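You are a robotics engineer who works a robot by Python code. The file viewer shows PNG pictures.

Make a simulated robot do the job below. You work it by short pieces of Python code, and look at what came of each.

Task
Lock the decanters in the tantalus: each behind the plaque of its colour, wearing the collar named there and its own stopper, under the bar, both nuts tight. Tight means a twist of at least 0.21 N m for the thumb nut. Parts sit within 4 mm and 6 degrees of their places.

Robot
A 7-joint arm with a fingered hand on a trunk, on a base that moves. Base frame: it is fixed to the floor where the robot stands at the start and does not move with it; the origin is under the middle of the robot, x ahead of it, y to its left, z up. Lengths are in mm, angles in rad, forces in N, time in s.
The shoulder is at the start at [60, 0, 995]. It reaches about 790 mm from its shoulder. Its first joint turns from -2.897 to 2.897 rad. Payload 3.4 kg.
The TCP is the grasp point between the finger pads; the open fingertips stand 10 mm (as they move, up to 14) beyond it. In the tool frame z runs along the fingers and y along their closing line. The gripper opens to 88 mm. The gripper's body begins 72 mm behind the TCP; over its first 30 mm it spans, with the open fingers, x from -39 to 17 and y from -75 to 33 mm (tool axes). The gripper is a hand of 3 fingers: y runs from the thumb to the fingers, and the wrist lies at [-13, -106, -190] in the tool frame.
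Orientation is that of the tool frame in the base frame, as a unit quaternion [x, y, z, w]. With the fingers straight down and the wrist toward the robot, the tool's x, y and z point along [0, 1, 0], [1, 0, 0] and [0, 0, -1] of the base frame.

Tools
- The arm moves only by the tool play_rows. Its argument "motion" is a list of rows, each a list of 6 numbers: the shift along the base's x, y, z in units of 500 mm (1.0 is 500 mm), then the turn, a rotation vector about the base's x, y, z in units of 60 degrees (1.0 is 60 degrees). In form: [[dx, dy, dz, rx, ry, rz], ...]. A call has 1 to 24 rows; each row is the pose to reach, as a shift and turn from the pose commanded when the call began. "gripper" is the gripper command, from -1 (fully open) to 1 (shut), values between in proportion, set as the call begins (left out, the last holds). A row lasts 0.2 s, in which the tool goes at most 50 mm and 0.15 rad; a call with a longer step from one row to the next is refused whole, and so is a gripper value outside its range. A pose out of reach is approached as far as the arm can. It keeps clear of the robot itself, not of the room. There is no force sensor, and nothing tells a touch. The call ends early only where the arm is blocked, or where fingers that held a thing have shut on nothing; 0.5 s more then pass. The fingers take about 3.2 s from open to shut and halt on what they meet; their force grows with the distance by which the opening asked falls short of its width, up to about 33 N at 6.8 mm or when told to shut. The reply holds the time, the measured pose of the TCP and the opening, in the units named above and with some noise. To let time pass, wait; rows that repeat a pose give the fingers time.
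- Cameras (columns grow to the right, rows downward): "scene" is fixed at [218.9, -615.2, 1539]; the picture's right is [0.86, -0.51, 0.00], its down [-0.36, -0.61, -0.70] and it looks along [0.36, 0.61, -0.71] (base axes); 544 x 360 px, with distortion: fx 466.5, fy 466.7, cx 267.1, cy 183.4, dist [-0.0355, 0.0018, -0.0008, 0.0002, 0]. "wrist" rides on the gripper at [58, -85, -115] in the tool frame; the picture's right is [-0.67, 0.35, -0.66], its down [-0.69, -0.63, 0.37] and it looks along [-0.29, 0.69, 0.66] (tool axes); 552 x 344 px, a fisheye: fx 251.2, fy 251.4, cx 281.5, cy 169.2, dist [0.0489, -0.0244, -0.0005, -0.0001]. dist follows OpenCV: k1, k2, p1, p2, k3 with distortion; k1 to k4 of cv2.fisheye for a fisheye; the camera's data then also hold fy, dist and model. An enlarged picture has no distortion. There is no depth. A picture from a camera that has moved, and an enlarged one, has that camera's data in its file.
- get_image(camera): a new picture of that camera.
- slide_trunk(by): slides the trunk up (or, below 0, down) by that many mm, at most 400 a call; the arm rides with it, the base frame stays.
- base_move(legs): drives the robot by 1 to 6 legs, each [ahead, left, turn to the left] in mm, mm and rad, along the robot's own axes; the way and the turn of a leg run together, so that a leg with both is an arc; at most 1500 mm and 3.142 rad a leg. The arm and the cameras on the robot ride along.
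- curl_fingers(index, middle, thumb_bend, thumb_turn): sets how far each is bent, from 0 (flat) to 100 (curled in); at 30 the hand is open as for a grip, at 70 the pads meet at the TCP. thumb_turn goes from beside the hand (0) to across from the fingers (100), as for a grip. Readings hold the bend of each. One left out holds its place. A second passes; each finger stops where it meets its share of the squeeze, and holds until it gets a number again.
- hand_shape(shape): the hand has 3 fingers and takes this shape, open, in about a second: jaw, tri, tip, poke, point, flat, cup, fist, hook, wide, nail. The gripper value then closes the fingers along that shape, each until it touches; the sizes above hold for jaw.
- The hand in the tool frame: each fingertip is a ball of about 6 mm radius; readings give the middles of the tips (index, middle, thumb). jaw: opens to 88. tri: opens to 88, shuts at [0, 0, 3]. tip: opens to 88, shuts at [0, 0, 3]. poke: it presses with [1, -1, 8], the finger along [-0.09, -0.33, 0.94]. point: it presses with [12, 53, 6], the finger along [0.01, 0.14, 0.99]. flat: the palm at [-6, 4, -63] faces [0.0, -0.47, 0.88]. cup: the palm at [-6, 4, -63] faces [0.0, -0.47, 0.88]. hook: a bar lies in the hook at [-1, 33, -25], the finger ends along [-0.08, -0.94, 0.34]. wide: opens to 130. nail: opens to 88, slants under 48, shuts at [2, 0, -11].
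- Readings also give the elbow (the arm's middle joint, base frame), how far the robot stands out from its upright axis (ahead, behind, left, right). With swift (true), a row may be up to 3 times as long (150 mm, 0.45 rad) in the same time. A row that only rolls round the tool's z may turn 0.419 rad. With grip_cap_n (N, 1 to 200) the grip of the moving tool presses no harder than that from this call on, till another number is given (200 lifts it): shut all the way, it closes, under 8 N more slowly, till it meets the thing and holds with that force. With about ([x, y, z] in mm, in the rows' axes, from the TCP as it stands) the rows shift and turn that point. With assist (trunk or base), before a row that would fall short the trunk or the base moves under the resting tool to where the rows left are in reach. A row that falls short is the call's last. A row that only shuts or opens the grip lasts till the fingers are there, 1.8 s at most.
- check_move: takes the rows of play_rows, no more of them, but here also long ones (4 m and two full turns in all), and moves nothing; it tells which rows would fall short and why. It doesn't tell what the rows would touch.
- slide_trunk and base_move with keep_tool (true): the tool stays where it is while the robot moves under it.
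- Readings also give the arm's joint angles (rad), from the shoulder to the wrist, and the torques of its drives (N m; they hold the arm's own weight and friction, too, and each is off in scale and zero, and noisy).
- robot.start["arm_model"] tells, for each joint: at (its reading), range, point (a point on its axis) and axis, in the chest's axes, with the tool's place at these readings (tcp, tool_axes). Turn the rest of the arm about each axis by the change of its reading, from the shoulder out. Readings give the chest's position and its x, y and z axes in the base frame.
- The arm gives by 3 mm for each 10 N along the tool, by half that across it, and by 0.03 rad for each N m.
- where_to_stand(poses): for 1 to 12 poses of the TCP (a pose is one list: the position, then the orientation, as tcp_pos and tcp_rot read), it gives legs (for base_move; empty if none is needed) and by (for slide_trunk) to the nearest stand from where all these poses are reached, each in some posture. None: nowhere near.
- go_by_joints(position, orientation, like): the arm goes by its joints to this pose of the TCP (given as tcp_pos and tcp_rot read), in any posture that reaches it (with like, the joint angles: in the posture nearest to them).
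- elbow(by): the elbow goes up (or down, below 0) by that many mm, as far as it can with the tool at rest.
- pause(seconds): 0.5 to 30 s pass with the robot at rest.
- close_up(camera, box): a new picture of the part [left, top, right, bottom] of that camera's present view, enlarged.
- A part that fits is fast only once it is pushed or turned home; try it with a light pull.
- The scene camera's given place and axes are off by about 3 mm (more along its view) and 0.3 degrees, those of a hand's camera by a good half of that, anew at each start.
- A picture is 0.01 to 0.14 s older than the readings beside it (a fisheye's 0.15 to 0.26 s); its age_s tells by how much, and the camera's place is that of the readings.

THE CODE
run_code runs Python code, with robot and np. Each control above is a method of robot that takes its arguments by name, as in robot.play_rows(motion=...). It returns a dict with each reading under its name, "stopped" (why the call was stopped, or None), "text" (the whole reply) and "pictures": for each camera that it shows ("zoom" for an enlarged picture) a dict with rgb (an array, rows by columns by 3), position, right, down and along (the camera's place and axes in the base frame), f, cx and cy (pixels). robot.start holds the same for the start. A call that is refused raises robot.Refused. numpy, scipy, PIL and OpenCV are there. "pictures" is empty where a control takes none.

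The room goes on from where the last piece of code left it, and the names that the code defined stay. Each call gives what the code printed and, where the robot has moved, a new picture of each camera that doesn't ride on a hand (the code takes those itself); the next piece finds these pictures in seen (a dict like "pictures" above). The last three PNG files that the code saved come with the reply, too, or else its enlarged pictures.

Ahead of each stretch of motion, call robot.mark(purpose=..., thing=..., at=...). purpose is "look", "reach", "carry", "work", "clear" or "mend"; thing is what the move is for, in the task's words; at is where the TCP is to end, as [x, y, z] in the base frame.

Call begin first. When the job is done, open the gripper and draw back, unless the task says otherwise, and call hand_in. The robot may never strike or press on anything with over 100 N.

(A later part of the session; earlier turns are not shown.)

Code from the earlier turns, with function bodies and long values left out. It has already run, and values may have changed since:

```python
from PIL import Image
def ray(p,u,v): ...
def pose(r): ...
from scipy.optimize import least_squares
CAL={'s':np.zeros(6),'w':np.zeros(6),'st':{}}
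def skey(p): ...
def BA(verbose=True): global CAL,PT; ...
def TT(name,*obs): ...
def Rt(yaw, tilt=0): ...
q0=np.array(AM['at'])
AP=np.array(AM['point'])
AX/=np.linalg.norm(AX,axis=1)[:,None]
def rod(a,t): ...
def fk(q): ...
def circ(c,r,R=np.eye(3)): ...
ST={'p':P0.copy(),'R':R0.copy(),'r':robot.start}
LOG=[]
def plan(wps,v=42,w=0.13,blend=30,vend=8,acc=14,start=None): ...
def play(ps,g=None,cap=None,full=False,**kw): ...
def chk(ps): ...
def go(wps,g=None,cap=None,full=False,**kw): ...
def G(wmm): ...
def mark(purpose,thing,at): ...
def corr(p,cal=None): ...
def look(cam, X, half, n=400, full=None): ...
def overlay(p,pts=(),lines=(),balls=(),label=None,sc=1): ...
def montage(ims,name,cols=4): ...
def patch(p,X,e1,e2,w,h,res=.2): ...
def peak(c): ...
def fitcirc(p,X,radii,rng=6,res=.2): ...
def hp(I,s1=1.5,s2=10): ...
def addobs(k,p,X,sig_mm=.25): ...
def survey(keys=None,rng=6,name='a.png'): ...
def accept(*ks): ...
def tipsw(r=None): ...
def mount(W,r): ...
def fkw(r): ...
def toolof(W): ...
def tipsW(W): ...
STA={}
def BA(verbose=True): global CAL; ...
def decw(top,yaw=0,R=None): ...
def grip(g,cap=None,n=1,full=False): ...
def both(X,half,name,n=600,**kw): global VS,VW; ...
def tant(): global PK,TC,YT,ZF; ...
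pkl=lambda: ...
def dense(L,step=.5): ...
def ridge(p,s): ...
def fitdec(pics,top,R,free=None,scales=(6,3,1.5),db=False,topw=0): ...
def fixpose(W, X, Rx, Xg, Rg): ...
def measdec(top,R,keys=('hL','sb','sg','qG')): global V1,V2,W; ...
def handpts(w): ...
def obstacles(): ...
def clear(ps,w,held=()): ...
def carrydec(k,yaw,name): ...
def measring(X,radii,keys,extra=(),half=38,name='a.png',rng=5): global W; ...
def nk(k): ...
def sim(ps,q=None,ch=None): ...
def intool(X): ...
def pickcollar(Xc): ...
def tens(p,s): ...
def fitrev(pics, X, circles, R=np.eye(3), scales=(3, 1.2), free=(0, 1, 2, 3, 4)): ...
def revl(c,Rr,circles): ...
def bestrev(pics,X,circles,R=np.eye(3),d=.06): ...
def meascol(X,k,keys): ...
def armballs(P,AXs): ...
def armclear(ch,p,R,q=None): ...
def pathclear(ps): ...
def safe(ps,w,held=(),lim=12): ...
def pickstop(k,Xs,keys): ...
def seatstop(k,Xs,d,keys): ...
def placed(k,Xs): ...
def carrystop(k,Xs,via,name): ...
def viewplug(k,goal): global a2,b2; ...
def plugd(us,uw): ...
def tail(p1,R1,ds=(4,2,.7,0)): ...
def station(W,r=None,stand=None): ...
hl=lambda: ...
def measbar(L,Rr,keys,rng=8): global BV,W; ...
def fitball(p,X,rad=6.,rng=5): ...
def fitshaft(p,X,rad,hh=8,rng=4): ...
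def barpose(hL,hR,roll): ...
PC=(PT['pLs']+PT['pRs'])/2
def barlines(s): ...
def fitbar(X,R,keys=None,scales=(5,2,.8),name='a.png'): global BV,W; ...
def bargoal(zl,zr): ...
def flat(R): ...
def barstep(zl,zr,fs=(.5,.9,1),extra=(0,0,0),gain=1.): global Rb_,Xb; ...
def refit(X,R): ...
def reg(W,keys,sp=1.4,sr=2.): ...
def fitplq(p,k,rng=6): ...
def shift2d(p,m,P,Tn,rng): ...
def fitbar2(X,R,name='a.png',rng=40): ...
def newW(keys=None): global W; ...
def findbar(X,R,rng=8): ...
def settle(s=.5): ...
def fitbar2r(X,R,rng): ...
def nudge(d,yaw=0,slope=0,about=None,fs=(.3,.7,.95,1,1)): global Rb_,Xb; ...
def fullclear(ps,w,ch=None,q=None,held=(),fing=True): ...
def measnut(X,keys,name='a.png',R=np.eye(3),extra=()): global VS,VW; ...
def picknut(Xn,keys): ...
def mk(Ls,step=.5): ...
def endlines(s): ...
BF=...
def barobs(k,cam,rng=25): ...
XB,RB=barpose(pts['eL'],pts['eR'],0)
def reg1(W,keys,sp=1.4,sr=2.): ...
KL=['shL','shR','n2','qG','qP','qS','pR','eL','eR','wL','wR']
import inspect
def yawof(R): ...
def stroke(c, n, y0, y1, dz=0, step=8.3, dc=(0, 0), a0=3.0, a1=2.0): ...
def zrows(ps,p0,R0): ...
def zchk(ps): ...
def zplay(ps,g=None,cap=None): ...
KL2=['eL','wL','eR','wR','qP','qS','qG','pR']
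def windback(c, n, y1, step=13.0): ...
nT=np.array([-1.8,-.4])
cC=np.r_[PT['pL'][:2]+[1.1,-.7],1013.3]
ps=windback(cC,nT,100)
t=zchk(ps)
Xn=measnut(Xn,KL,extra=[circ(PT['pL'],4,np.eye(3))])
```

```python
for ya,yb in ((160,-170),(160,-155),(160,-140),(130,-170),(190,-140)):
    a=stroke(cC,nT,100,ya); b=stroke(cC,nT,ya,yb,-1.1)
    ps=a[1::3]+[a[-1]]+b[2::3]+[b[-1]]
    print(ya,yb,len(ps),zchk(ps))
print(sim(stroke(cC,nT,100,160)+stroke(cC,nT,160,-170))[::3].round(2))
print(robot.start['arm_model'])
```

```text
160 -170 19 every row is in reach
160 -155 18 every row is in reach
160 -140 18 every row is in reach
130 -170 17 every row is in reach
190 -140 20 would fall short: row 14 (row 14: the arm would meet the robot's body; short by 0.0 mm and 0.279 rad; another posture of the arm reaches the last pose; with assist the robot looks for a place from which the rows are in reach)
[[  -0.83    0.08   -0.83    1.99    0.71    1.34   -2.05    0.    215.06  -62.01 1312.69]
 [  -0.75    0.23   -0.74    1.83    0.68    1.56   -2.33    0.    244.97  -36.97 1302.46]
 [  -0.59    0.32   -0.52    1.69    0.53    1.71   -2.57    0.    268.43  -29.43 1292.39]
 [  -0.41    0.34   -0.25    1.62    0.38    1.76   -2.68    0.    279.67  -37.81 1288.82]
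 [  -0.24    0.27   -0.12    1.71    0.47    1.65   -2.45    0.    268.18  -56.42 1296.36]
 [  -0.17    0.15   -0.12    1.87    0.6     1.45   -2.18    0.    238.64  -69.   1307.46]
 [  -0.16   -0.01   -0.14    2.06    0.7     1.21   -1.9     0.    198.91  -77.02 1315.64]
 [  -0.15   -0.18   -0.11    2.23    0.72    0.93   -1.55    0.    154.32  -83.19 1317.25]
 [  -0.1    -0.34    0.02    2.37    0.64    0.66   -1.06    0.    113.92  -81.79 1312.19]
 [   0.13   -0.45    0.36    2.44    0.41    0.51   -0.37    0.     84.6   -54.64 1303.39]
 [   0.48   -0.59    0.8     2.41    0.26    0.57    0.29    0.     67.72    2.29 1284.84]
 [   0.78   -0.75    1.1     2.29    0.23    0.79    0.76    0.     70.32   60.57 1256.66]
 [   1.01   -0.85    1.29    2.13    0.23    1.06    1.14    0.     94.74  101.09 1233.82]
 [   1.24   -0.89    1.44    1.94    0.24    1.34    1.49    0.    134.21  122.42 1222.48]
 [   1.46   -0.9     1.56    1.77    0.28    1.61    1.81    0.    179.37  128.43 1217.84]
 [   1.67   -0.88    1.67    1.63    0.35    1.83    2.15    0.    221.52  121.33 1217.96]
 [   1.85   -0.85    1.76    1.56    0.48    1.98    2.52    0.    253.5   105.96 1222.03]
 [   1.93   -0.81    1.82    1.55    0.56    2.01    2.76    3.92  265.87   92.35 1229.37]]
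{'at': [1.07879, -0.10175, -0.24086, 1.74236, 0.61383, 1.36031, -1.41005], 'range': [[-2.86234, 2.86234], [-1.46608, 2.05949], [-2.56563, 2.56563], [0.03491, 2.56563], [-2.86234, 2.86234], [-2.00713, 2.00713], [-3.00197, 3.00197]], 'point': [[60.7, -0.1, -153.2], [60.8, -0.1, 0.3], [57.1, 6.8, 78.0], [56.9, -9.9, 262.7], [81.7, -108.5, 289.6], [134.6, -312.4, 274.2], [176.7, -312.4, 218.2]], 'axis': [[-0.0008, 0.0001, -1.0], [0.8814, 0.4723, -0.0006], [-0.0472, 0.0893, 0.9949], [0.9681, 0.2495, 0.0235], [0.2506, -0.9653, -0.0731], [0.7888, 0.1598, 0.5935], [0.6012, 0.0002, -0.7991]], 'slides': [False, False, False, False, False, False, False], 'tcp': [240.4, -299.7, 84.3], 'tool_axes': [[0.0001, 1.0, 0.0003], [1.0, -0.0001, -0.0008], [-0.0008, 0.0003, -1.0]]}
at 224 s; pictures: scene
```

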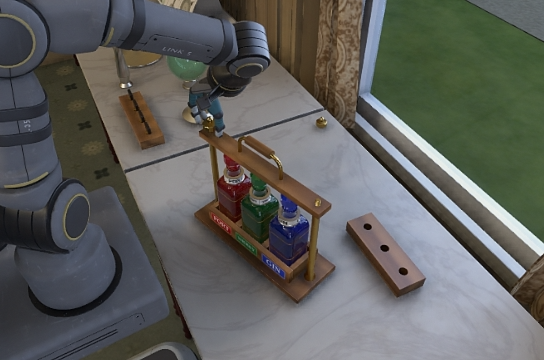

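```python
def turn(c,n,y1,off=(0,0),step=7.4,pitch=1.25):
    y0=ST['yaw']; dz=(y1-y0)/360*pitch; ps=stroke(c,n,y0,y1,dz,step)
    if len(ps)>24:
        ym=(y0+y1)/2; ps=[stroke(c,n,y0,ym,dz/2,step,a1=4),stroke(c+[0,0,dz/2],n,ym,y1,dz/2,step,a0=4,a1=1)]
    else: ps=[ps]
    ps[0]=[(p+np.r_[off,0]*max(0,1-(i+1)/6),R) for i,(p,R) in enumerate(ps[0])]
    return ps,c+[0,0,dz]
off=np.array([.8,1.0])
pss,c2=turn(cC,nT,-155,off); t=zchk(sum(pss,[])); print([len(p) for p in pss],t); assert 'short' not in t
mark('work','thumb nut',pss[-1][-1][0])
p1=ST['p']+np.r_[off,0]
play([(p1,ST['R'])]*2,g=1,cap=9); print(ST['r']['fingertips'])
if ST['r']['width']>24: grip(1,cap=9)
assert 17<ST['r']['width']<24
for ps in pss: zplay(ps)
ST['yaw']=-155; cC=c2
W=both(Xn-[0,0,12],32,'a.png',balls=[(PT['pL']+[0,0,15.9],5.95)])
```

```text
[19, 19] every row is in reach
t 225.2 p [ 471.6   33.5 1011.1] err [-1.17 -1.32 -2.2 ] ypr [99.64  0.48 -0.19] w 25.0 stop None q [-0.846, 0.054, -0.833, 2.007, 0.702, 1.292, -1.995] chest [106.0, -77.2, 1054.7]
[[4.9, 17.5, 3.1], [-9.3, 17.9, 2.9], [0.5, -21.0, 3.5]]
t 226.0 p [ 471.4   33.3 1010.8] err [-1.37 -1.52 -2.5 ] ypr [99.64  0.36 -0.2 ] w 22.6 stop None q [-0.846, 0.054, -0.833, 2.007, 0.702, 1.292, -1.997] chest [105.9, -77.2, 1054.7]
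t 230.4 p [ 474.    34.8 1011.4] err [-1.   -0.35 -1.46] ypr [-27.74   0.12  -0.2 ] w 21.9 stop None q [0.387, -0.431, 0.866, 2.309, -0.286, 0.764, 1.148] chest [106.1, -77.2, 1054.6]
[[5.0, 15.6, 4.0], [-9.1, 16.1, 2.5], [-0.3, -18.0, 2.5]] [-0.55, -0.72, -1.47, -4.74, -0.16, -0.22, 0.13]
t 234.4 p [ 472.2   31.9 1011.2] err [-2.01 -0.04 -1.21] ypr [-155.09   -0.07    0.32] w 22.7 stop None q [1.869, -0.773, 1.85, 1.562, 0.421, 1.941, 2.585] chest [106.2, -76.8, 1054.3]
[[4.7, 15.7, 2.8], [-9.1, 16.1, 2.5], [-0.1, -18.9, 2.2]] [-0.04, 6.31, -4.84, -3.22, -0.17, 0.48, 0.13]
at 234 s; pictures: scene, a.png
```

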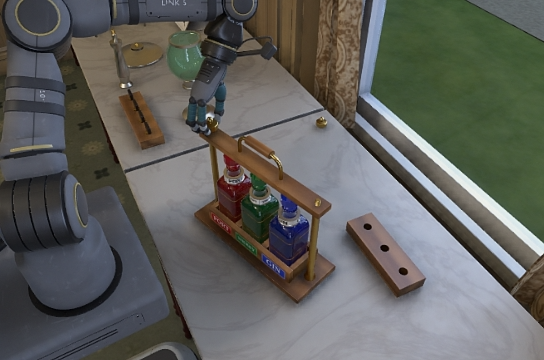

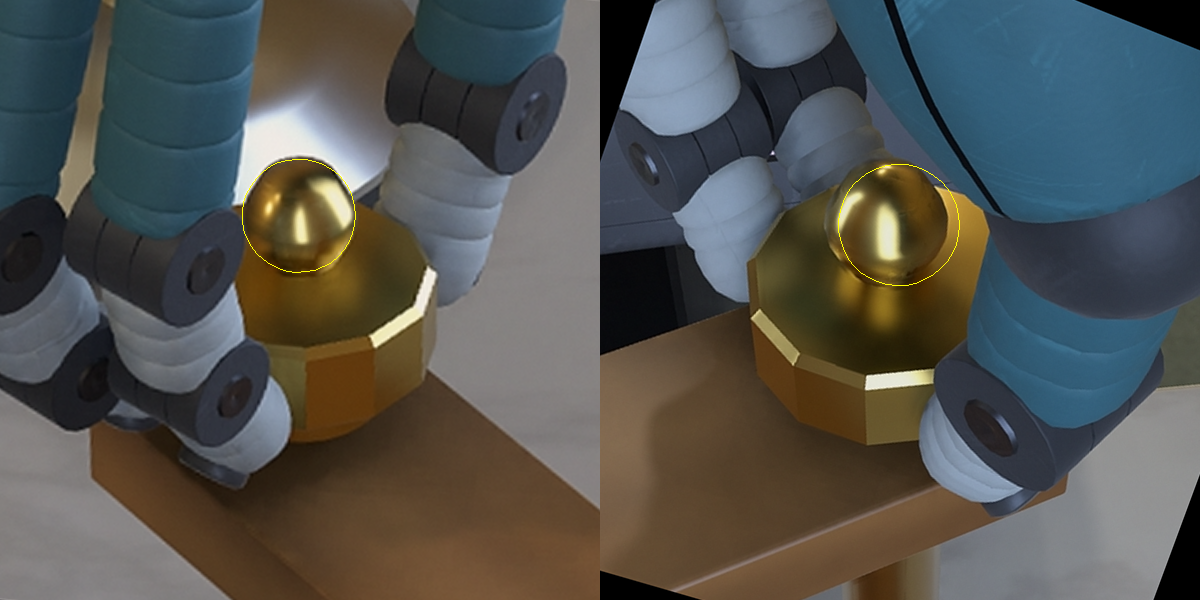

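```python
def nuth(k,h):
    # ball height over the stud's tip, from the scene camera alone (ball on the stud's axis)
    X=PT[k]+[0,0,h]; out=[]
    for i in range(2):
        p=look('scene',X-[0,0,12],32,600); Y,s=fitball(p,X,5.95,3); o=corr(p)['position']; d=Y-o
        Z=o+d*((X-o)[:2]@d[:2])/(d[:2]@d[:2]); out.append(np.r_[Z-PT[k],s])
    print('nut',k,np.round(out,2).tolist()); return np.mean(out,0)[2]
hN=nuth('pL',15.9)
ps=windback(cC,nT,145,step=16.5); t=zchk(ps); print(len(ps),t); assert 'short' not in t
mark('work','thumb nut',ps[-1][0])
grip(G(46)); zplay(ps); ST['yaw']=145
Xn=measnut(PT['pL']+[0,0,hN],KL,extra=[circ(PT['pL'],4,np.eye(3))]); print(Xn-PT['pL'],ST['r']['elbow']); hN=nuth('pL',hN)
```

```text
nut pL [[0.04, -0.01, 16.04, 50.68], [0.03, -0.01, 16.04, 50.84]]
24 every row is in reach
t 235.8 p [ 472.2   31.5 1011.2] err [-2.01 -0.44 -1.21] ypr [-155.25   -0.13    0.22] w 44.5 stop None q [1.871, -0.773, 1.848, 1.562, 0.421, 1.943, 2.585] chest [106.1, -76.7, 1054.3]
t 241.2 p [ 471.5   30.5 1012. ] err [-0.96 -1.99 -0.41] ypr [144.92   0.1    0.05] w 45.4 stop None q [-0.771, 0.367, -0.752, 1.696, 0.599, 1.742, -2.62] chest [106.1, -77.1, 1054.7]
[[4.6, 28.1, 3.0], [-8.8, 28.0, 2.8], [-0.3, -29.7, 2.0]] [0.34, -6.16, -1.55, -3.5, 0.14, 0.34, 0.05]
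reg ['eL'] [ 0.61 -1.19 -1.14] [-0.84 -0.48 -0.13] 0.7 tool-cmd [-0.02 -2.75 -2.13]
ball [ 472.61   32.75 1021.34] [1.1, 1.1] [49, 46] in tool [ -2.55   1.56 -11.07]
[-0.1  -1.69 16.01] [266.4, -18.5, 1286.1]
nut pL [[-0.0, 0.0, 15.97, 49.09], [-0.01, 0.0, 15.98, 48.93]]
at 241 s; pictures: scene, a.png
```

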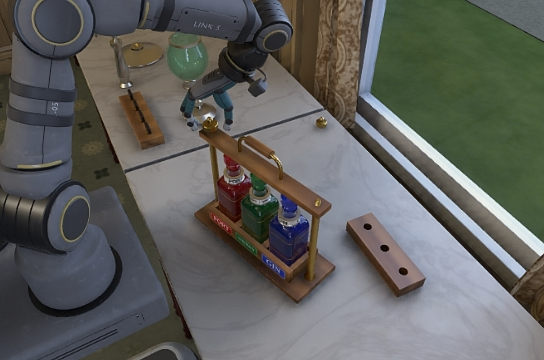

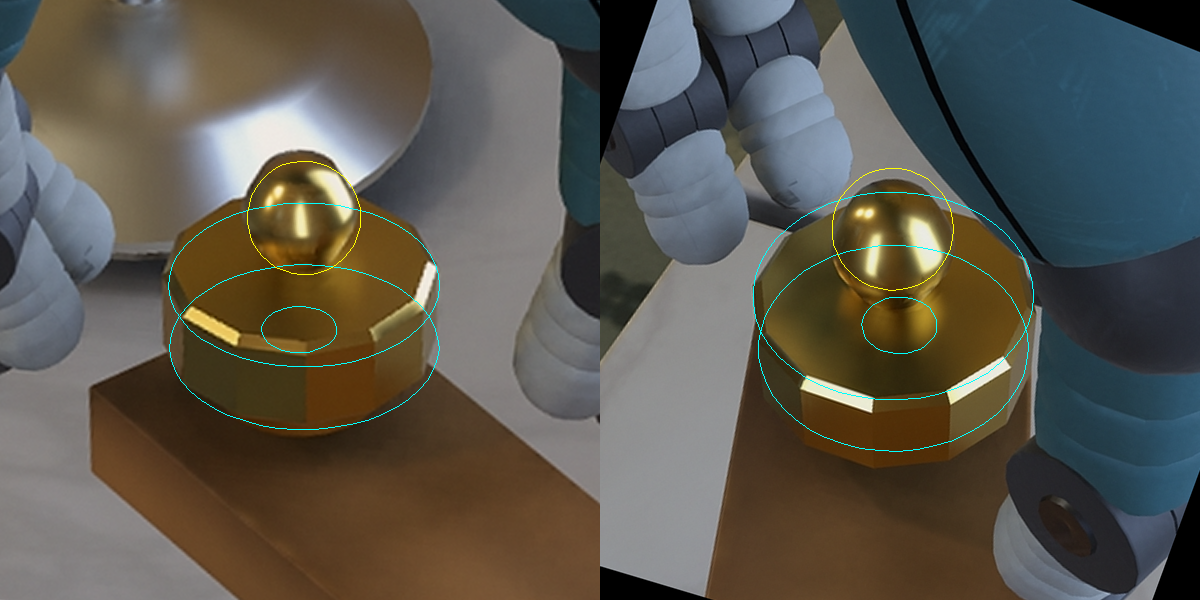

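```python
def nutintool(k,h):
    # nut in the tool frame from the wrist camera, given its height
    global W
    W=robot.get_image(camera='wrist')['pictures']['wrist']; station(W); CAL['st'][skey(W)]=STA[skey(W)][0]
    X=PT[k]+[0,0,h]; p=look('wrist',X-[0,0,12],32,600,W); Y,s=fitball(p,X,5.95,4); o=corr(p)['position']; d=Y-o
    Z=o+d*(X[2]-o[2])/d[2]; t=intool(Z); print('in tool',t,round(s),'by readings',intool(X)); return t,p
t_,_=nutintool('pL',hN)
def gripturn(y1,off,cap=9):
    global cC
    pss,c2=turn(cC,nT,y1,off); t=zchk(sum(pss,[])); print([len(p) for p in pss],t); assert 'short' not in t
    mark('work','thumb nut',pss[-1][-1][0])
    p1=ST['p']+np.r_[off,0]
    play([(p1,ST['R'])]*4,g=1,cap=cap); print(ST['r']['fingertips'],ST['r']['joint torques'])
    assert 15<ST['r']['width']<24.5
    for ps in pss: zplay(ps)
    ST['yaw']=y1; cC=c2
gripturn(-155,np.array([.2,1.6]))
hN=nuth('pL',hN-1)
W=both(PT['pL']+[0,0,4],32,'a.png',balls=[(PT['pL']+[0,0,hN],5.95)])
```

```text
in tool [-2.36  1.3  -9.79] 47 by readings [-3.34  1.17 -9.79]
[22, 22] every row is in reach
t 242.5 p [ 471.5   34.8 1010.8] err [-1.16  0.71 -1.61] ypr [144.77   0.1    0.05] w 22.5 stop None q [-0.775, 0.368, -0.749, 1.698, 0.604, 1.735, -2.613] chest [105.9, -76.9, 1054.7]
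[[5.1, 16.7, 3.6], [-9.8, 15.2, 3.5], [-0.6, -21.6, 3.1]] [0.25, -6.24, -2.12, -3.47, -0.01, 0.06, 0.07]
t 247.4 p [ 473.7   33.8 1010.7] err [-0.67 -1.69 -1.19] ypr [-5.27  0.16 -0.01] w 22.5 stop None q [0.079, -0.428, 0.482, 2.414, -0.201, 0.548, 0.658] chest [105.7, -78.4, 1055.4]
[[5.3, 15.9, 2.8], [-9.2, 14.8, 2.6], [1.1, -20.1, 2.4]] [0.07, -1.14, -0.76, -4.46, -0.05, -0.17, 0.1]
t 252.3 p [ 472.9   31.1 1009.3] err [-1.31 -0.84 -2.07] ypr [-155.25    0.32    0.07] w 21.8 stop None q [1.868, -0.78, 1.843, 1.567, 0.433, 1.934, 2.58] chest [105.6, -77.9, 1055.3]
[[5.3, 15.9, 2.8], [-9.2, 14.8, 2.6], [1.0, -19.4, 1.6]] [0.95, 6.44, -4.97, -2.86, -0.33, -0.21, 0.15]
nut pL [[-0.01, 0.0, 14.98, 50.44], [-0.01, 0.0, 14.98, 50.21]]
at 252 s; pictures: scene, a.png
```

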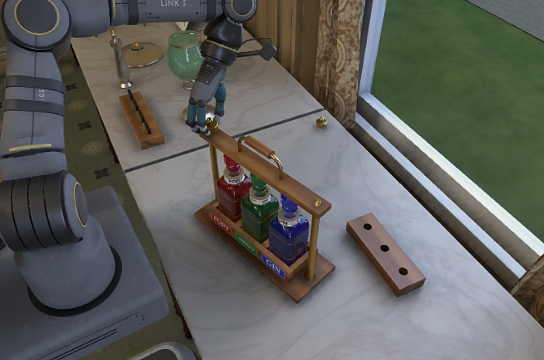

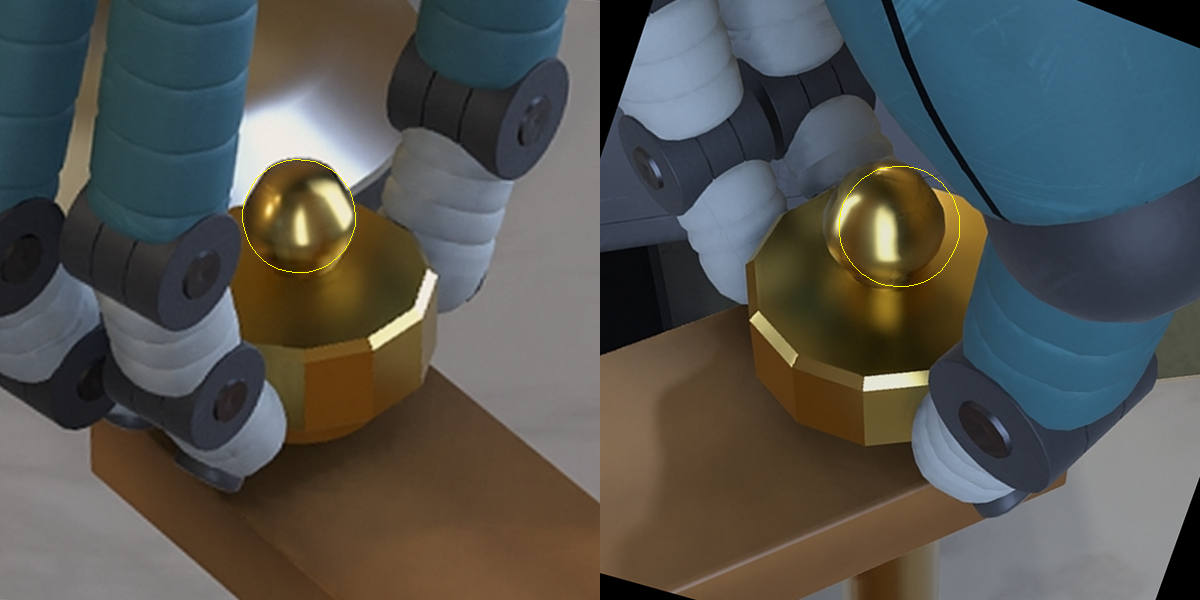

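```python
def back(y,dz=0):
    global cC
    cC=cC+[0,0,dz]; ps=windback(cC,nT,y,step=16.5); t=zchk(ps); print(len(ps),t); assert 'short' not in t
    mark('work','thumb nut',ps[-1][0]); grip(G(46)); zplay(ps); ST['yaw']=y
back(145,.5); hN=nuth('pL',hN); t_,_=nutintool('pL',hN)
assert np.linalg.norm(t_[:2]-[-2.4,1.])<2.5
gripturn(-155,np.array([.2,1.2]))
hN=nuth('pL',hN-1)
W=both(PT['pL']+[0,0,3],32,'a.png',balls=[(PT['pL']+[0,0,hN],5.95)])
```

```text
24 every row is in reach
t 253.7 p [ 473.4   30.5 1008.5] err [-0.81 -1.44 -2.87] ypr [-155.25    0.22    0.13] w 45.0 stop None q [1.869, -0.782, 1.843, 1.567, 0.431, 1.934, 2.578] chest [106.1, -78.1, 1055.3]
t 259.0 p [ 470.8   32.3 1011.2] err [-1.66 -0.19 -0.67] ypr [144.77   0.26  -0.25] w 45.7 stop None q [-0.773, 0.36, -0.747, 1.71, 0.597, 1.724, -2.616] chest [106.1, -78.3, 1055.4]
[[5.0, 28.9, 4.0], [-8.3, 29.3, 3.6], [-0.1, -30.0, 2.9]] [-0.15, -5.55, -1.29, -3.79, 0.1, 0.37, 0.05]
nut pL [[0.01, -0.0, 14.92, 46.96], [0.01, -0.0, 14.92, 46.88]]
in tool [-3.05  0.74 -9.55] 47 by readings [-2.65 -0.14 -9.55]
[22, 22] every row is in reach
t 260.3 p [ 470.3   33.4 1010.2] err [-2.36 -0.29 -1.67] ypr [144.92   0.26  -0.25] w 20.8 stop None q [-0.773, 0.361, -0.745, 1.707, 0.599, 1.726, -2.615] chest [105.9, -78.2, 1055.4]
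[[4.7, 15.4, 4.0], [-9.3, 14.4, 4.1], [0.0, -21.5, 3.2]] [0.4, -6.02, -1.92, -3.63, 0.02, 0.08, 0.05]
t 265.2 p [ 473.3   34.2 1010.2] err [-1.07 -1.29 -1.15] ypr [-5.27  0.09  0.24] w 18.8 stop None q [0.082, -0.431, 0.49, 2.412, -0.195, 0.552, 0.658] chest [106.0, -78.7, 1055.4]
[[6.2, 15.5, 4.1], [-9.3, 15.5, 3.3], [1.0, -19.1, 2.7]] [-0.57, -1.59, -0.25, -3.8, 0.15, 0.06, 0.11]
t 269.9 p [ 472.3   31.6 1010.5] err [-1.91 -0.34 -0.33] ypr [-154.84    0.12    0.19] w 19.9 stop None q [1.873, -0.75, 1.874, 1.571, 0.407, 1.923, 2.602] chest [105.7, -78.7, 1055.5]
[[6.2, 15.5, 4.1], [-9.3, 15.5, 3.3], [-0.6, -18.6, 2.6]] [-0.77, 6.97, -3.91, -2.98, 0.32, 0.38, 0.07]
nut pL [[-0.01, 0.0, 13.95, 40.24], [-0.01, 0.0, 13.96, 40.15]]
at 270 s; pictures: scene, a.png
```

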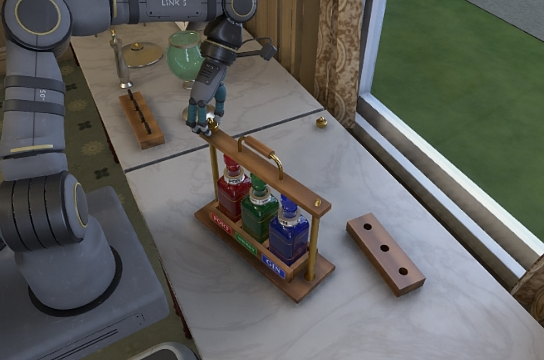

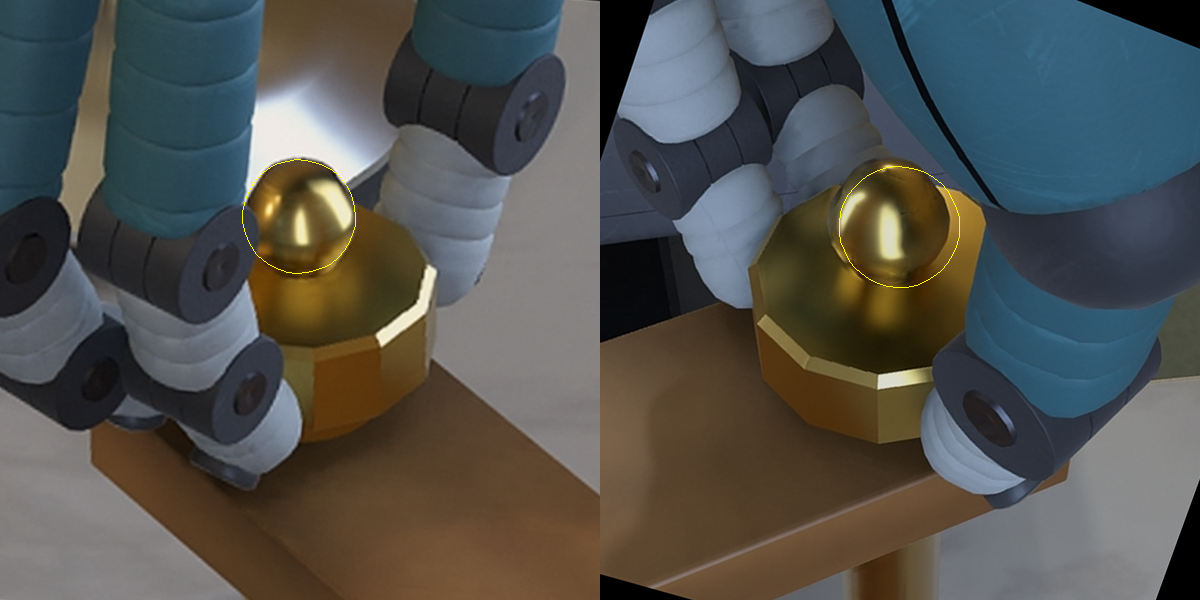

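```python
back(145,.4); hN=nuth('pL',hN); t_,_=nutintool('pL',hN)
assert np.linalg.norm(t_[:2]-[-2.4,1.])<2.5
h0=hN
gripturn(-5,np.array([.3,1.3]),cap=10)
hN=nuth('pL',hN-.5)
if h0-hN>.38 and ST['r']['joint torques'][6]<.2:
    pss,cC=turn(cC,nT,-155); mark('work','thumb nut',pss[-1][-1][0])
    for ps in pss: zplay(ps)
    ST['yaw']=-155; hN=nuth('pL',hN-.5)
W=both(PT['pL']+[0,0,2],32,'a.png',balls=[(PT['pL']+[0,0,hN],5.95)])
```

```text
24 every row is in reach
t 271.3 p [ 473.4   32.9 1009.4] err [-0.81  0.96 -1.43] ypr [-154.84    0.32    0.07] w 44.4 stop None q [1.874, -0.75, 1.876, 1.569, 0.408, 1.925, 2.602] chest [105.7, -78.3, 1055.5]
t 276.8 p [ 471.4   32.1 1011.5] err [-1.06 -0.39  0.27] ypr [145.03   0.26   0.  ] w 45.1 stop None q [-0.845, 0.393, -0.845, 1.705, 0.628, 1.749, -2.648] chest [105.8, -78.6, 1055.8]
[[5.9, 28.8, 3.6], [-9.5, 28.4, 3.8], [0.3, -30.0, 3.0]] [0.28, -5.5, -1.6, -3.81, 0.1, 0.39, 0.04]
nut pL [[0.02, -0.01, 13.97, 49.64], [0.02, -0.01, 13.98, 49.39]]
in tool [-3.37  0.87 -8.21] 47 by readings [-2.76  0.04 -8.21]
[23] every row is in reach
t 278.1 p [ 470.8   32.9 1009. ] err [-1.96 -0.89 -2.23] ypr [144.92   0.26   0.  ] w 22.2 stop None q [-0.846, 0.393, -0.845, 1.707, 0.63, 1.747, -2.644] chest [105.8, -78.6, 1055.8]
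[[5.3, 16.2, 3.6], [-8.4, 15.3, 3.0], [-0.3, -19.3, 3.0]] [0.32, -5.72, -1.79, -3.83, 0.24, 0.42, 0.05]
t 283.3 p [ 474.4   38.  1009.6] err [ 0.03  2.51 -1.11] ypr [-4.78 -0.47  0.34] w 20.8 stop None q [0.045, -0.426, 0.463, 2.416, -0.223, 0.543, 0.682] chest [106.7, -76.3, 1054.9]
[[4.3, 13.0, 1.4], [-8.2, 17.6, 4.1], [-1.8, -15.3, 2.2]] [3.9, -1.67, -3.65, -1.62, -0.95, 1.04, -0.08]
nut pL [[2.04, -0.81, 12.4, 45.7], [2.04, -0.81, 12.4, 45.83]]
t 288.8 p [ 476.8   23.6 1009.2] err [ 2.59 -8.34 -0.99] ypr [-154.83    0.93    1.04] w 6.1 stop stopped in row 23: the held thing left the tool; the commanded pose is now the measured one q [-0.66, 0.393, -0.342, 1.58, 0.035, 1.815, 3.007] chest [104.7, -79.8, 1054.4]
time: 288.8
tcp_pos: [476.8, 23.6, 1009.2]
tcp_rot: [0.844, -0.536, 0.012, -0.002]
width: 6.1
shape: jaw
bend: [71.0, 67.0, 75.0, 100.0]
fingertips: [[4.6, 4.4, 1.7], [-7.6, 8.3, 3.8], [-0.1, -1.6, 0.6]]
joint angles: [-0.66, 0.393, -0.342, 1.58, 0.035, 1.815, 3.007]
joint torques: [-2.99, -7.49, 1.4, -4.56, 1.33, -0.03, 0.02]
elbow: [277.8, -7.5, 1279.9]
joints allow a turn about the tool's z of: [0.0, -6.283]
trunk travel left (down, up): [-529.0, 61.0]
robot x, y, heading: [107.2, -76.7, 0.004]
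stands out: [514.0, 259.0, 277.0, 277.0]
chest position: [104.7, -79.8, 1054.4]
chest axes: [[1.0, 0.0002, 0.0004], [-0.0002, 1.0, 0.0003], [-0.0004, -0.0003, 1.0]]
stopped in row 23: the held thing left the tool; the commanded pose is now the measured one
[[4.6, 4.4, 1.7], [-7.6, 8.3, 3.8], [-0.1, -1.6, 0.6]] [-2.99, -7.49, 1.4, -4.56, 1.33, -0.03, 0.02]
Traceback (most recent call last):
  File "code127", line 8, in <module>
    for ps in pss: zplay(ps)
                   ~~~~~^^^^
  File "code118", line 13, in zplay
    if r['stopped']: raise RuntimeError('stopped')
                     ^^^^^^^^^^^^^^^^^^^^^^^^^^^^^
RuntimeError: stopped
at 289 s; pictures: scene, 1953_zoom.png, 1957_zoom.png, 1958_zoom.png
```

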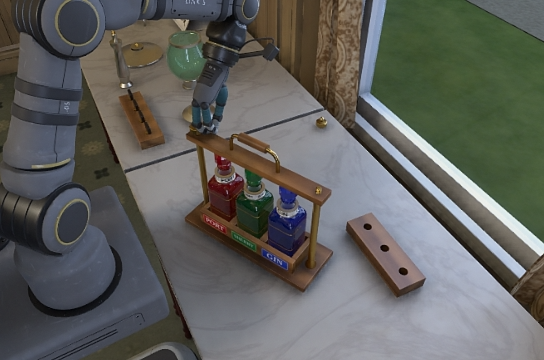

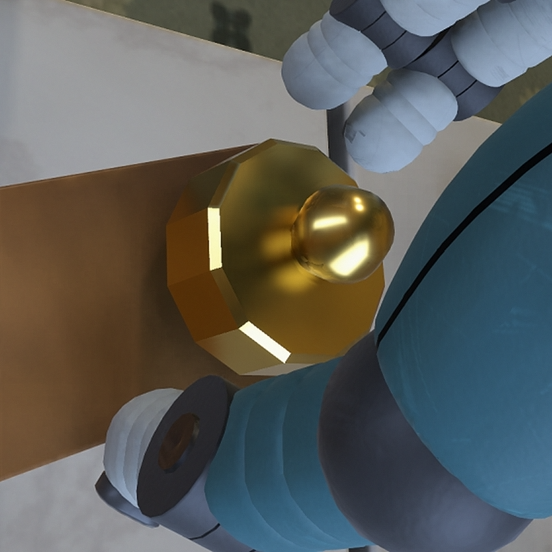

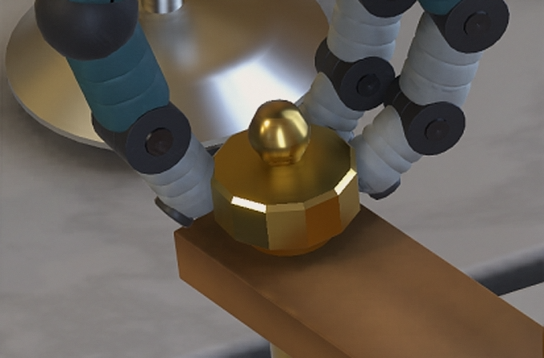

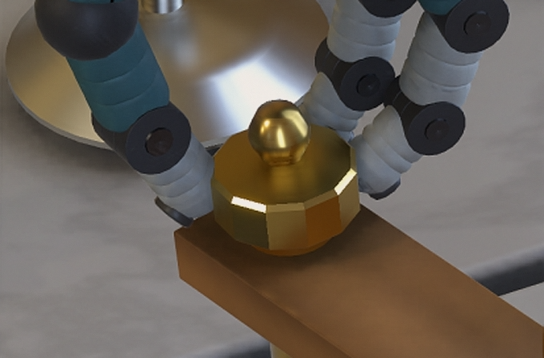

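```python
ST['p'],ST['R']=pose(ST['r']); ST['yaw']=-155
S1=robot.get_image(camera='scene')['pictures']['scene']
W=robot.get_image(camera='wrist')['pictures']['wrist']; station(W); CAL['st'][skey(W)]=STA[skey(W)][0]
a=look('scene',[490,-95,890],210,900); overlay(a,pts=[PT['pL'],PT['pR'],PT['baseFL'],PT['baseFR'],PT['qP'],PT['qG']]).save('a.png')
Xg=np.array([455,25,1008.])
montage([overlay(look('scene',Xg,55,650),pts=[PT['pL']]),overlay(look('wrist',Xg,55,650,W),pts=[PT['pL']])],'b.png')
overlay(W,sc=2).save('c.png')
```

```text
at 289 s; pictures: a.png, b.png, c.png
```

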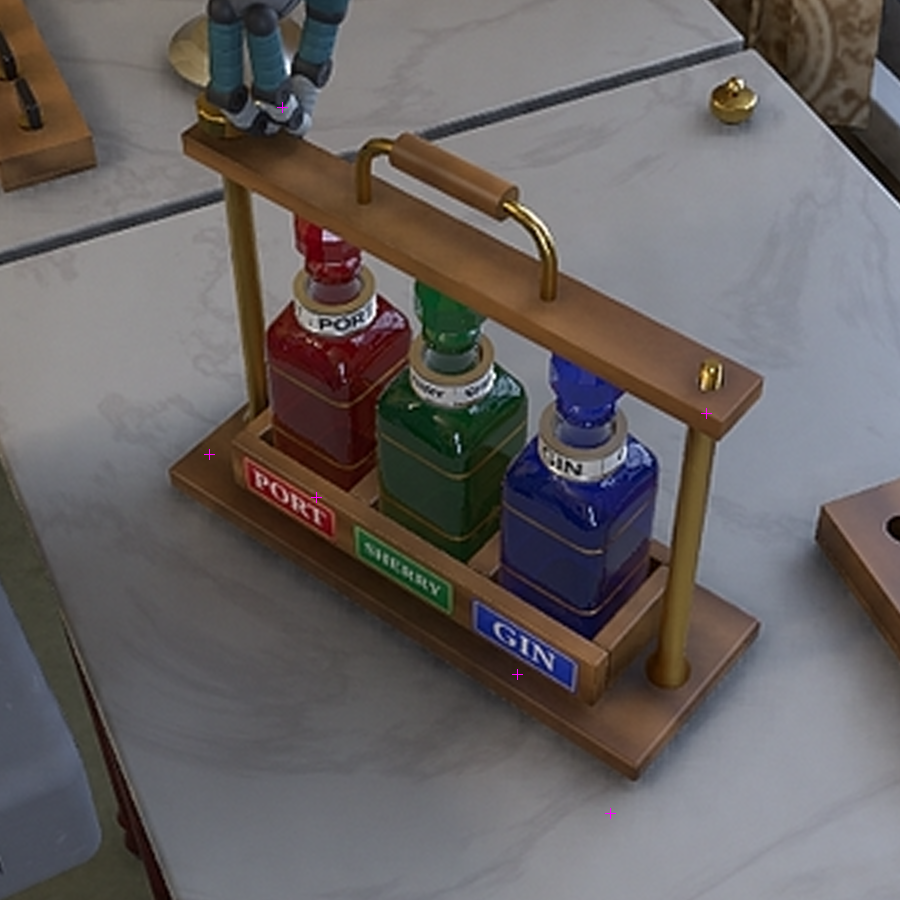

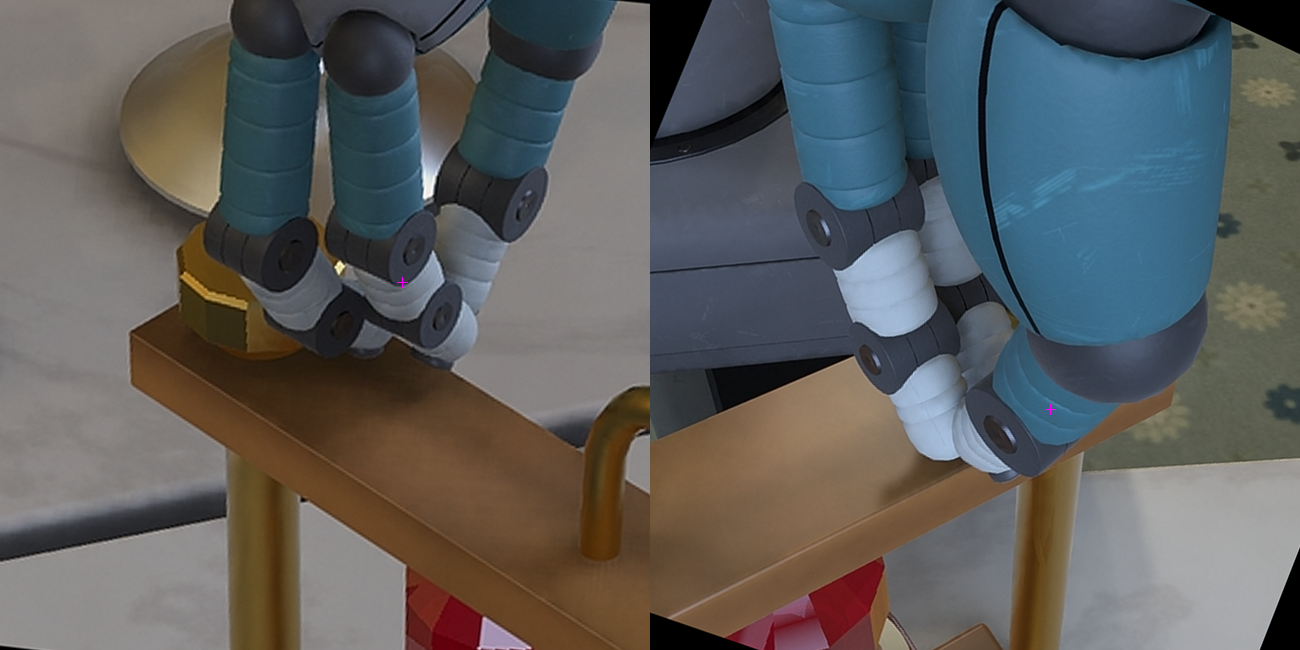

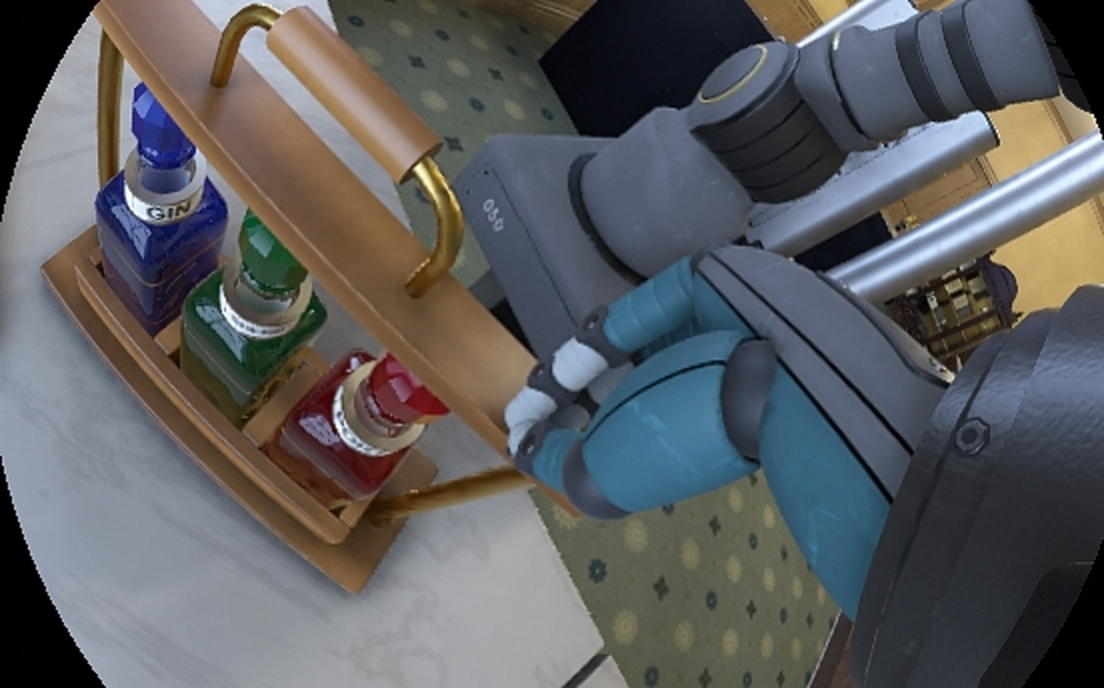

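```python
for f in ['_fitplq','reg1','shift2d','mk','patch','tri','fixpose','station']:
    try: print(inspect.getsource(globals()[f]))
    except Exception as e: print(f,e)
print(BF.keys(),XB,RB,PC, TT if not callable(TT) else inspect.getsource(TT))
def onz(p,uv,z):
    o,d=ray(corr(p),*uv); return o+d*(z-o[2])/d[2]
for k,uv in dict(baseFL=(170,471),baseFR=(636,765),pR=(711,364),qP=(290,497),qG=(524,646)).items(): print(k,PT[k],onz(a,uv,PT[k][2]))
```

```text
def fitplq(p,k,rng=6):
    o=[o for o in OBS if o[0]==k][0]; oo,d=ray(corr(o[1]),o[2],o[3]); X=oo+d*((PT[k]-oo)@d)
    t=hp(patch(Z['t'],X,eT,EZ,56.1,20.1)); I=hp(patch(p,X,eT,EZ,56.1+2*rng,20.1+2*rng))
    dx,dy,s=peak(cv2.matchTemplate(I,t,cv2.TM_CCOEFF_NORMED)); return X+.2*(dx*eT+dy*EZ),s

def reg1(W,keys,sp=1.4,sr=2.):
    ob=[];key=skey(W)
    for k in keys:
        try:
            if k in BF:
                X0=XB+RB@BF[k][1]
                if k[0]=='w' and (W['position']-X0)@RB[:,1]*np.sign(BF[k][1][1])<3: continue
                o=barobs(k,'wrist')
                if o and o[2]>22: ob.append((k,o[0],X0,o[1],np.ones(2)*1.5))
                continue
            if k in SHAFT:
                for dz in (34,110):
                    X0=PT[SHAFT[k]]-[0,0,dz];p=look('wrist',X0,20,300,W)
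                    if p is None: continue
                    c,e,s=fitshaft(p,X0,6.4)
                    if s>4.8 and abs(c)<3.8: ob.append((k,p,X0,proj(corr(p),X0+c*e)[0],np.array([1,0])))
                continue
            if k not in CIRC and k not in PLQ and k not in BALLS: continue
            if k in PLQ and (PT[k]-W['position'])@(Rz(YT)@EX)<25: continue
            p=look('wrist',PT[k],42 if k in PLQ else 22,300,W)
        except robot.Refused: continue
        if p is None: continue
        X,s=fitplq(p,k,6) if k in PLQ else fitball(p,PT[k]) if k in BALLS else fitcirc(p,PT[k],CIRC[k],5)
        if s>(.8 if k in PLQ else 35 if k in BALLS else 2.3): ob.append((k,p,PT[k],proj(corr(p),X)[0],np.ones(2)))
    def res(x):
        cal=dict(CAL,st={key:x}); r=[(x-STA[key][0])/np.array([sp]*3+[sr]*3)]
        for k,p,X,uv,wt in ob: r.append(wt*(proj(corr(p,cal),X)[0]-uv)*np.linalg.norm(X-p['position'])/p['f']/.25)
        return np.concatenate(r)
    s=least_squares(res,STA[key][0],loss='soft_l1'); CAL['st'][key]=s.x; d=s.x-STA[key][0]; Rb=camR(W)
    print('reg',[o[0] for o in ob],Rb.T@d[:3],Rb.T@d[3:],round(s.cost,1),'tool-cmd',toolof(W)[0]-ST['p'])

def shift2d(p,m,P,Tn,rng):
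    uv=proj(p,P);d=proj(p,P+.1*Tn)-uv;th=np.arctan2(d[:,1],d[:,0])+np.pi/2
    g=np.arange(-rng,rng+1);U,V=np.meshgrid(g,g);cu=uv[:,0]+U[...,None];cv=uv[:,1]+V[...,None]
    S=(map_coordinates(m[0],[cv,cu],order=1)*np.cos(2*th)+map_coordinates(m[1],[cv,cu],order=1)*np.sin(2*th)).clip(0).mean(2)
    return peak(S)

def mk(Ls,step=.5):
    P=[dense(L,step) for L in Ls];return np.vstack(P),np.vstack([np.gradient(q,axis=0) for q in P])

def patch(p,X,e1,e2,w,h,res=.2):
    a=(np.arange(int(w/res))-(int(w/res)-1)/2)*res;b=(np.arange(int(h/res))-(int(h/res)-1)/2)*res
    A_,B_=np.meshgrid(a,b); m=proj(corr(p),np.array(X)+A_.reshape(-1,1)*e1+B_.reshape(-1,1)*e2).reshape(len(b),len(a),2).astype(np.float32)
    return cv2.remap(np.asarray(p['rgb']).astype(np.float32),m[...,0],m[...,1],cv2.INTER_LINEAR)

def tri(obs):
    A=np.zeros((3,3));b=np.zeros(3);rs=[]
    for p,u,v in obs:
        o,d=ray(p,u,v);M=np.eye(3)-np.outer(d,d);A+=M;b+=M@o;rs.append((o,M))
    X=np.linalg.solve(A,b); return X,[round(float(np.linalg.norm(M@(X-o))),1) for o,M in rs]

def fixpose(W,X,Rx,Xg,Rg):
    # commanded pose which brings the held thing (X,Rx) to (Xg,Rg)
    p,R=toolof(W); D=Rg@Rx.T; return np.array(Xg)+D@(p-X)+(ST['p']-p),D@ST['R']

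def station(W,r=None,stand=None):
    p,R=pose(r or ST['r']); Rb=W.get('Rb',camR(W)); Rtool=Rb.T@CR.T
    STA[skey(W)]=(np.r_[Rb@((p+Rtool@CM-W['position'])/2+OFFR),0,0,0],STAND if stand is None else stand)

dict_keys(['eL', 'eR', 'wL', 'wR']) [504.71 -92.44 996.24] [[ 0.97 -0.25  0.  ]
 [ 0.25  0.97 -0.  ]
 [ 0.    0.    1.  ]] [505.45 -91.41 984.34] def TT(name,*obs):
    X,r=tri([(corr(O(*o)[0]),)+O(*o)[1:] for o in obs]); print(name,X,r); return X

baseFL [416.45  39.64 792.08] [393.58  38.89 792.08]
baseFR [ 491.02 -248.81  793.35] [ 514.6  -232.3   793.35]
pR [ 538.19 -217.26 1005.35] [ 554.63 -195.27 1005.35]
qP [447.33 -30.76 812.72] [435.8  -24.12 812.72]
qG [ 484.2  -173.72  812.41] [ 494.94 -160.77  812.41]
at 289 s; pictures: none, as the robot has not moved
```

```python
def avgread(n=12):
    rs=[robot.get_image(camera='scene') for i in range(n)]
    return {k:np.array([r[k] for r in rs],float) for k in ('joint torques','joint angles','tcp_pos','chest position','fingertips','time')}
try:
    A_=avgread(8)
    for k,v in A_.items(): print(k,v.mean(0).round(3).tolist(),v.std(0).round(3).tolist())
except Exception as e: print('ERR',e, robot.get_image(camera='scene').keys())
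def Jt(q,ch,X):
    _,_,P,AX=fk(np.array(q)); P=P[:7]+ch
    return np.c_[np.cross(AX[:7],(X-P)/1000),AX[:7]]
for r in LOG[-18:]: print(r['time'],r['joint angles'],r['joint torques'])
r=[r for r in LOG if abs(r['time']-283.3)<.01][0]; print(Jt(r['joint angles'],np.array(r['chest position']),PT['pL']).round(3))
```

```text
ERR 'joint torques' dict_keys(['stopped', 'text', 'taken', 'pictures'])
226.0 [-0.846, 0.054, -0.833, 2.007, 0.702, 1.292, -1.997] [-0.27, -4.0, -0.18, -4.34, 0.48, 0.21, 0.08]
230.4 [0.387, -0.431, 0.866, 2.309, -0.286, 0.764, 1.148] [-0.55, -0.72, -1.47, -4.74, -0.16, -0.22, 0.13]
234.4 [1.869, -0.773, 1.85, 1.562, 0.421, 1.941, 2.585] [-0.04, 6.31, -4.84, -3.22, -0.17, 0.48, 0.13]
235.8 [1.871, -0.773, 1.848, 1.562, 0.421, 1.943, 2.585] [-0.08, 6.38, -4.56, -2.84, -0.21, 0.3, 0.07]
241.2 [-0.771, 0.367, -0.752, 1.696, 0.599, 1.742, -2.62] [0.34, -6.16, -1.55, -3.5, 0.14, 0.34, 0.05]
242.5 [-0.775, 0.368, -0.749, 1.698, 0.604, 1.735, -2.613] [0.25, -6.24, -2.12, -3.47, -0.01, 0.06, 0.07]
247.4 [0.079, -0.428, 0.482, 2.414, -0.201, 0.548, 0.658] [0.07, -1.14, -0.76, -4.46, -0.05, -0.17, 0.1]
252.3 [1.868, -0.78, 1.843, 1.567, 0.433, 1.934, 2.58] [0.95, 6.44, -4.97, -2.86, -0.33, -0.21, 0.15]
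253.7 [1.869, -0.782, 1.843, 1.567, 0.431, 1.934, 2.578] [-0.13, 6.57, -4.51, -2.72, -0.21, 0.31, 0.09]
259.0 [-0.773, 0.36, -0.747, 1.71, 0.597, 1.724, -2.616] [-0.15, -5.55, -1.29, -3.79, 0.1, 0.37, 0.05]
260.3 [-0.773, 0.361, -0.745, 1.707, 0.599, 1.726, -2.615] [0.4, -6.02, -1.92, -3.63, 0.02, 0.08, 0.05]
265.2 [0.082, -0.431, 0.49, 2.412, -0.195, 0.552, 0.658] [-0.57, -1.59, -0.25, -3.8, 0.15, 0.06, 0.11]
269.9 [1.873, -0.75, 1.874, 1.571, 0.407, 1.923, 2.602] [-0.77, 6.97, -3.91, -2.98, 0.32, 0.38, 0.07]
271.3 [1.874, -0.75, 1.876, 1.569, 0.408, 1.925, 2.602] [-0.06, 6.32, -4.4, -2.75, -0.21, 0.29, 0.08]
276.8 [-0.845, 0.393, -0.845, 1.705, 0.628, 1.749, -2.648] [0.28, -5.5, -1.6, -3.81, 0.1, 0.39, 0.04]
278.1 [-0.846, 0.393, -0.845, 1.707, 0.63, 1.747, -2.644] [0.32, -5.72, -1.79, -3.83, 0.24, 0.42, 0.05]
283.3 [0.045, -0.426, 0.463, 2.416, -0.223, 0.543, 0.682] [3.9, -1.67, -3.65, -1.62, -0.95, 1.04, -0.08]
288.8 [-0.66, 0.393, -0.342, 1.58, 0.035, 1.815, 3.007] [-2.99, -7.49, 1.4, -4.56, 1.33, -0.03, 0.02]
[[ 0.11 -0.3  -0.   -0.    0.   -1.  ]
 [-0.05  0.   -0.3   0.04  1.    0.  ]
 [-0.1   0.26 -0.05 -0.41  0.02  0.91]
 [-0.26 -0.18 -0.38 -0.37  0.91 -0.18]
 [-0.05  0.12 -0.03  0.86  0.26 -0.44]
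 [-0.16 -0.12 -0.09 -0.43  0.82 -0.37]
 [ 0.01  0.03  0.01  0.6  -0.04 -0.8 ]]
at 289 s; pictures: none, as the robot has not moved
```

```python
def linkframes(q):
    R=np.eye(3);t=np.zeros(3);out=[]
    for i in range(7):
        Ri=rod(AX[i],q[i]-q0[i]); t=R@(AP[i]-Ri@AP[i])+t; R=R@Ri; out.append((R,R@AP[i]+t))
    return out
def greg(q):
    _,_,P,A=fk(q); F=linkframes(q); Y=np.zeros((7,28)); up=np.array([0,0,9.81])
    for l,(R,o) in enumerate(F):
        for j in range(l+1):
            Y[j,4*l]=A[j]@np.cross((o-P[j])/1000,up)
            for k in range(3): Y[j,4*l+1+k]=A[j]@np.cross(R[:,k],up)
    return Y
Ls=[r for r in LOG if 'joint torques' in r]
free=[r for r in Ls if r['width']>42 and not(52<r['width']<66)]
print(len(Ls),len(free),[ (round(r['time']),r['width']) for r in free])
Ys=np.array([greg(np.array(r['joint angles'])) for r in free]);Ts=np.array([r['joint torques'] for r in free])
sg=np.array([.3,.3,.25,.25,.12,.12,.02])
def gres(x): return np.r_[(((Ys@x[:28])*(1+x[35:42])+x[28:35]-Ts)/sg).ravel(),x[:28]/3,x[35:42]/.05]
sol=least_squares(gres,np.zeros(42),loss='soft_l1'); GX=sol.x
Rs_=(Ys@GX[:28])*(1+GX[35:])+GX[28:35]-Ts; print(GX[28:].round(3).tolist(),Rs_.std(0).round(3).tolist())
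def dtau(r): return (np.array(r['joint torques'])-GX[28:35])/(1+GX[35:])-greg(np.array(r['joint angles']))@GX[:28]
for r in Ls[-28:]: print(r['time'],r['width'],dtau(r).round(2))
```

```text
124 20 [(1, 87.7), (18, 44.9), (21, 45.1), (30, 44.9), (34, 44.6), (137, 49.0), (139, 49.1), (140, 49.1), (166, 51.8), (189, 49.8), (194, 50.6), (195, 50.6), (219, 45.0), (224, 45.2), (236, 44.5), (241, 45.4), (254, 45.0), (259, 45.7), (271, 44.4), (277, 45.1)]
[-0.073, -0.987, -0.089, 0.368, 0.057, 0.067, 0.046, 0.0, -0.079, 0.048, 0.001, -0.002, 0.004, -0.0] [0.231, 0.211, 0.157, 0.162, 0.038, 0.035, 0.022]
202.3 21.5 [-0.39 -0.45  0.06 -0.33  0.04 -0.07  0.04]
204.1 21.5 [-0.34 -0.51 -0.07  0.23  0.08  0.01 -0.02]
205.2 21.5 [ 0.09  0.26 -0.42 -0.4  -0.2  -0.12 -0.  ]
206.3 21.1 [ 0.86  0.24 -0.63  0.17 -0.35  0.01 -0.01]
207.2 21.1 [ 1.01  0.19 -0.79  1.06 -0.46 -0.21 -0.06]
212.2 21.8 [ 0.89  0.84  0.17  1.47 -0.29  0.49 -0.03]
217.8 20.0 [ 0.48 -0.94  1.04  0.28  0.24 -0.15 -0.05]
219.2 45.0 [-0.13  0.14 -0.04  0.02  0.02 -0.01 -0.  ]
224.2 45.2 [ 0.5  -0.   -0.26 -0.16  0.06  0.02 -0.02]
225.2 25.0 [-0.04 -0.67 -0.05  0.12  0.   -0.02 -0.  ]
226.0 22.6 [-0.2  -0.7   0.15 -0.46  0.15  0.    0.01]
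230.4 21.9 [-0.47  0.04  0.42 -0.72  0.03 -0.1   0.06]
234.4 22.7 [ 0.04 -0.25 -0.43 -0.42  0.06  0.18  0.06]
235.8 44.5 [ 0.   -0.17 -0.16 -0.04  0.02  0.   -0.  ]
241.2 45.4 [ 0.41 -0.56  0.07  0.16 -0.01 -0.   -0.02]
242.5 22.5 [ 0.32 -0.63 -0.47  0.19 -0.17 -0.28 -0.  ]
247.4 22.5 [ 0.15  0.69  0.34 -0.23  0.03  0.06  0.03]
252.3 21.8 [ 1.03 -0.09 -0.51 -0.08 -0.11 -0.5   0.08]
253.7 45.0 [-0.05  0.04 -0.06  0.05  0.02  0.01  0.02]
259.0 45.7 [-0.08  0.06  0.29 -0.13 -0.05  0.03 -0.02]
260.3 20.8 [ 0.47 -0.44 -0.32  0.03 -0.14 -0.26 -0.02]
265.2 18.8 [-0.49  0.17  0.85  0.43  0.23  0.29  0.04]
269.9 19.9 [-0.69  0.47  0.34 -0.11  0.54  0.08 -0.  ]
271.3 44.4 [ 0.02 -0.26 -0.13  0.12  0.01 -0.01  0.01]
276.8 45.1 [ 0.35 -0.07  0.28 -0.2  -0.04  0.04 -0.03]
278.1 22.2 [ 0.39 -0.31  0.09 -0.22  0.1   0.07 -0.02]
283.3 20.8 [ 3.98  0.17 -2.46  2.61 -0.87  1.27 -0.15]
288.8 6.1 [-2.92 -0.64  2.27 -0.81  1.43 -0.38 -0.05]
at 289 s; pictures: none, as the robot has not moved
```

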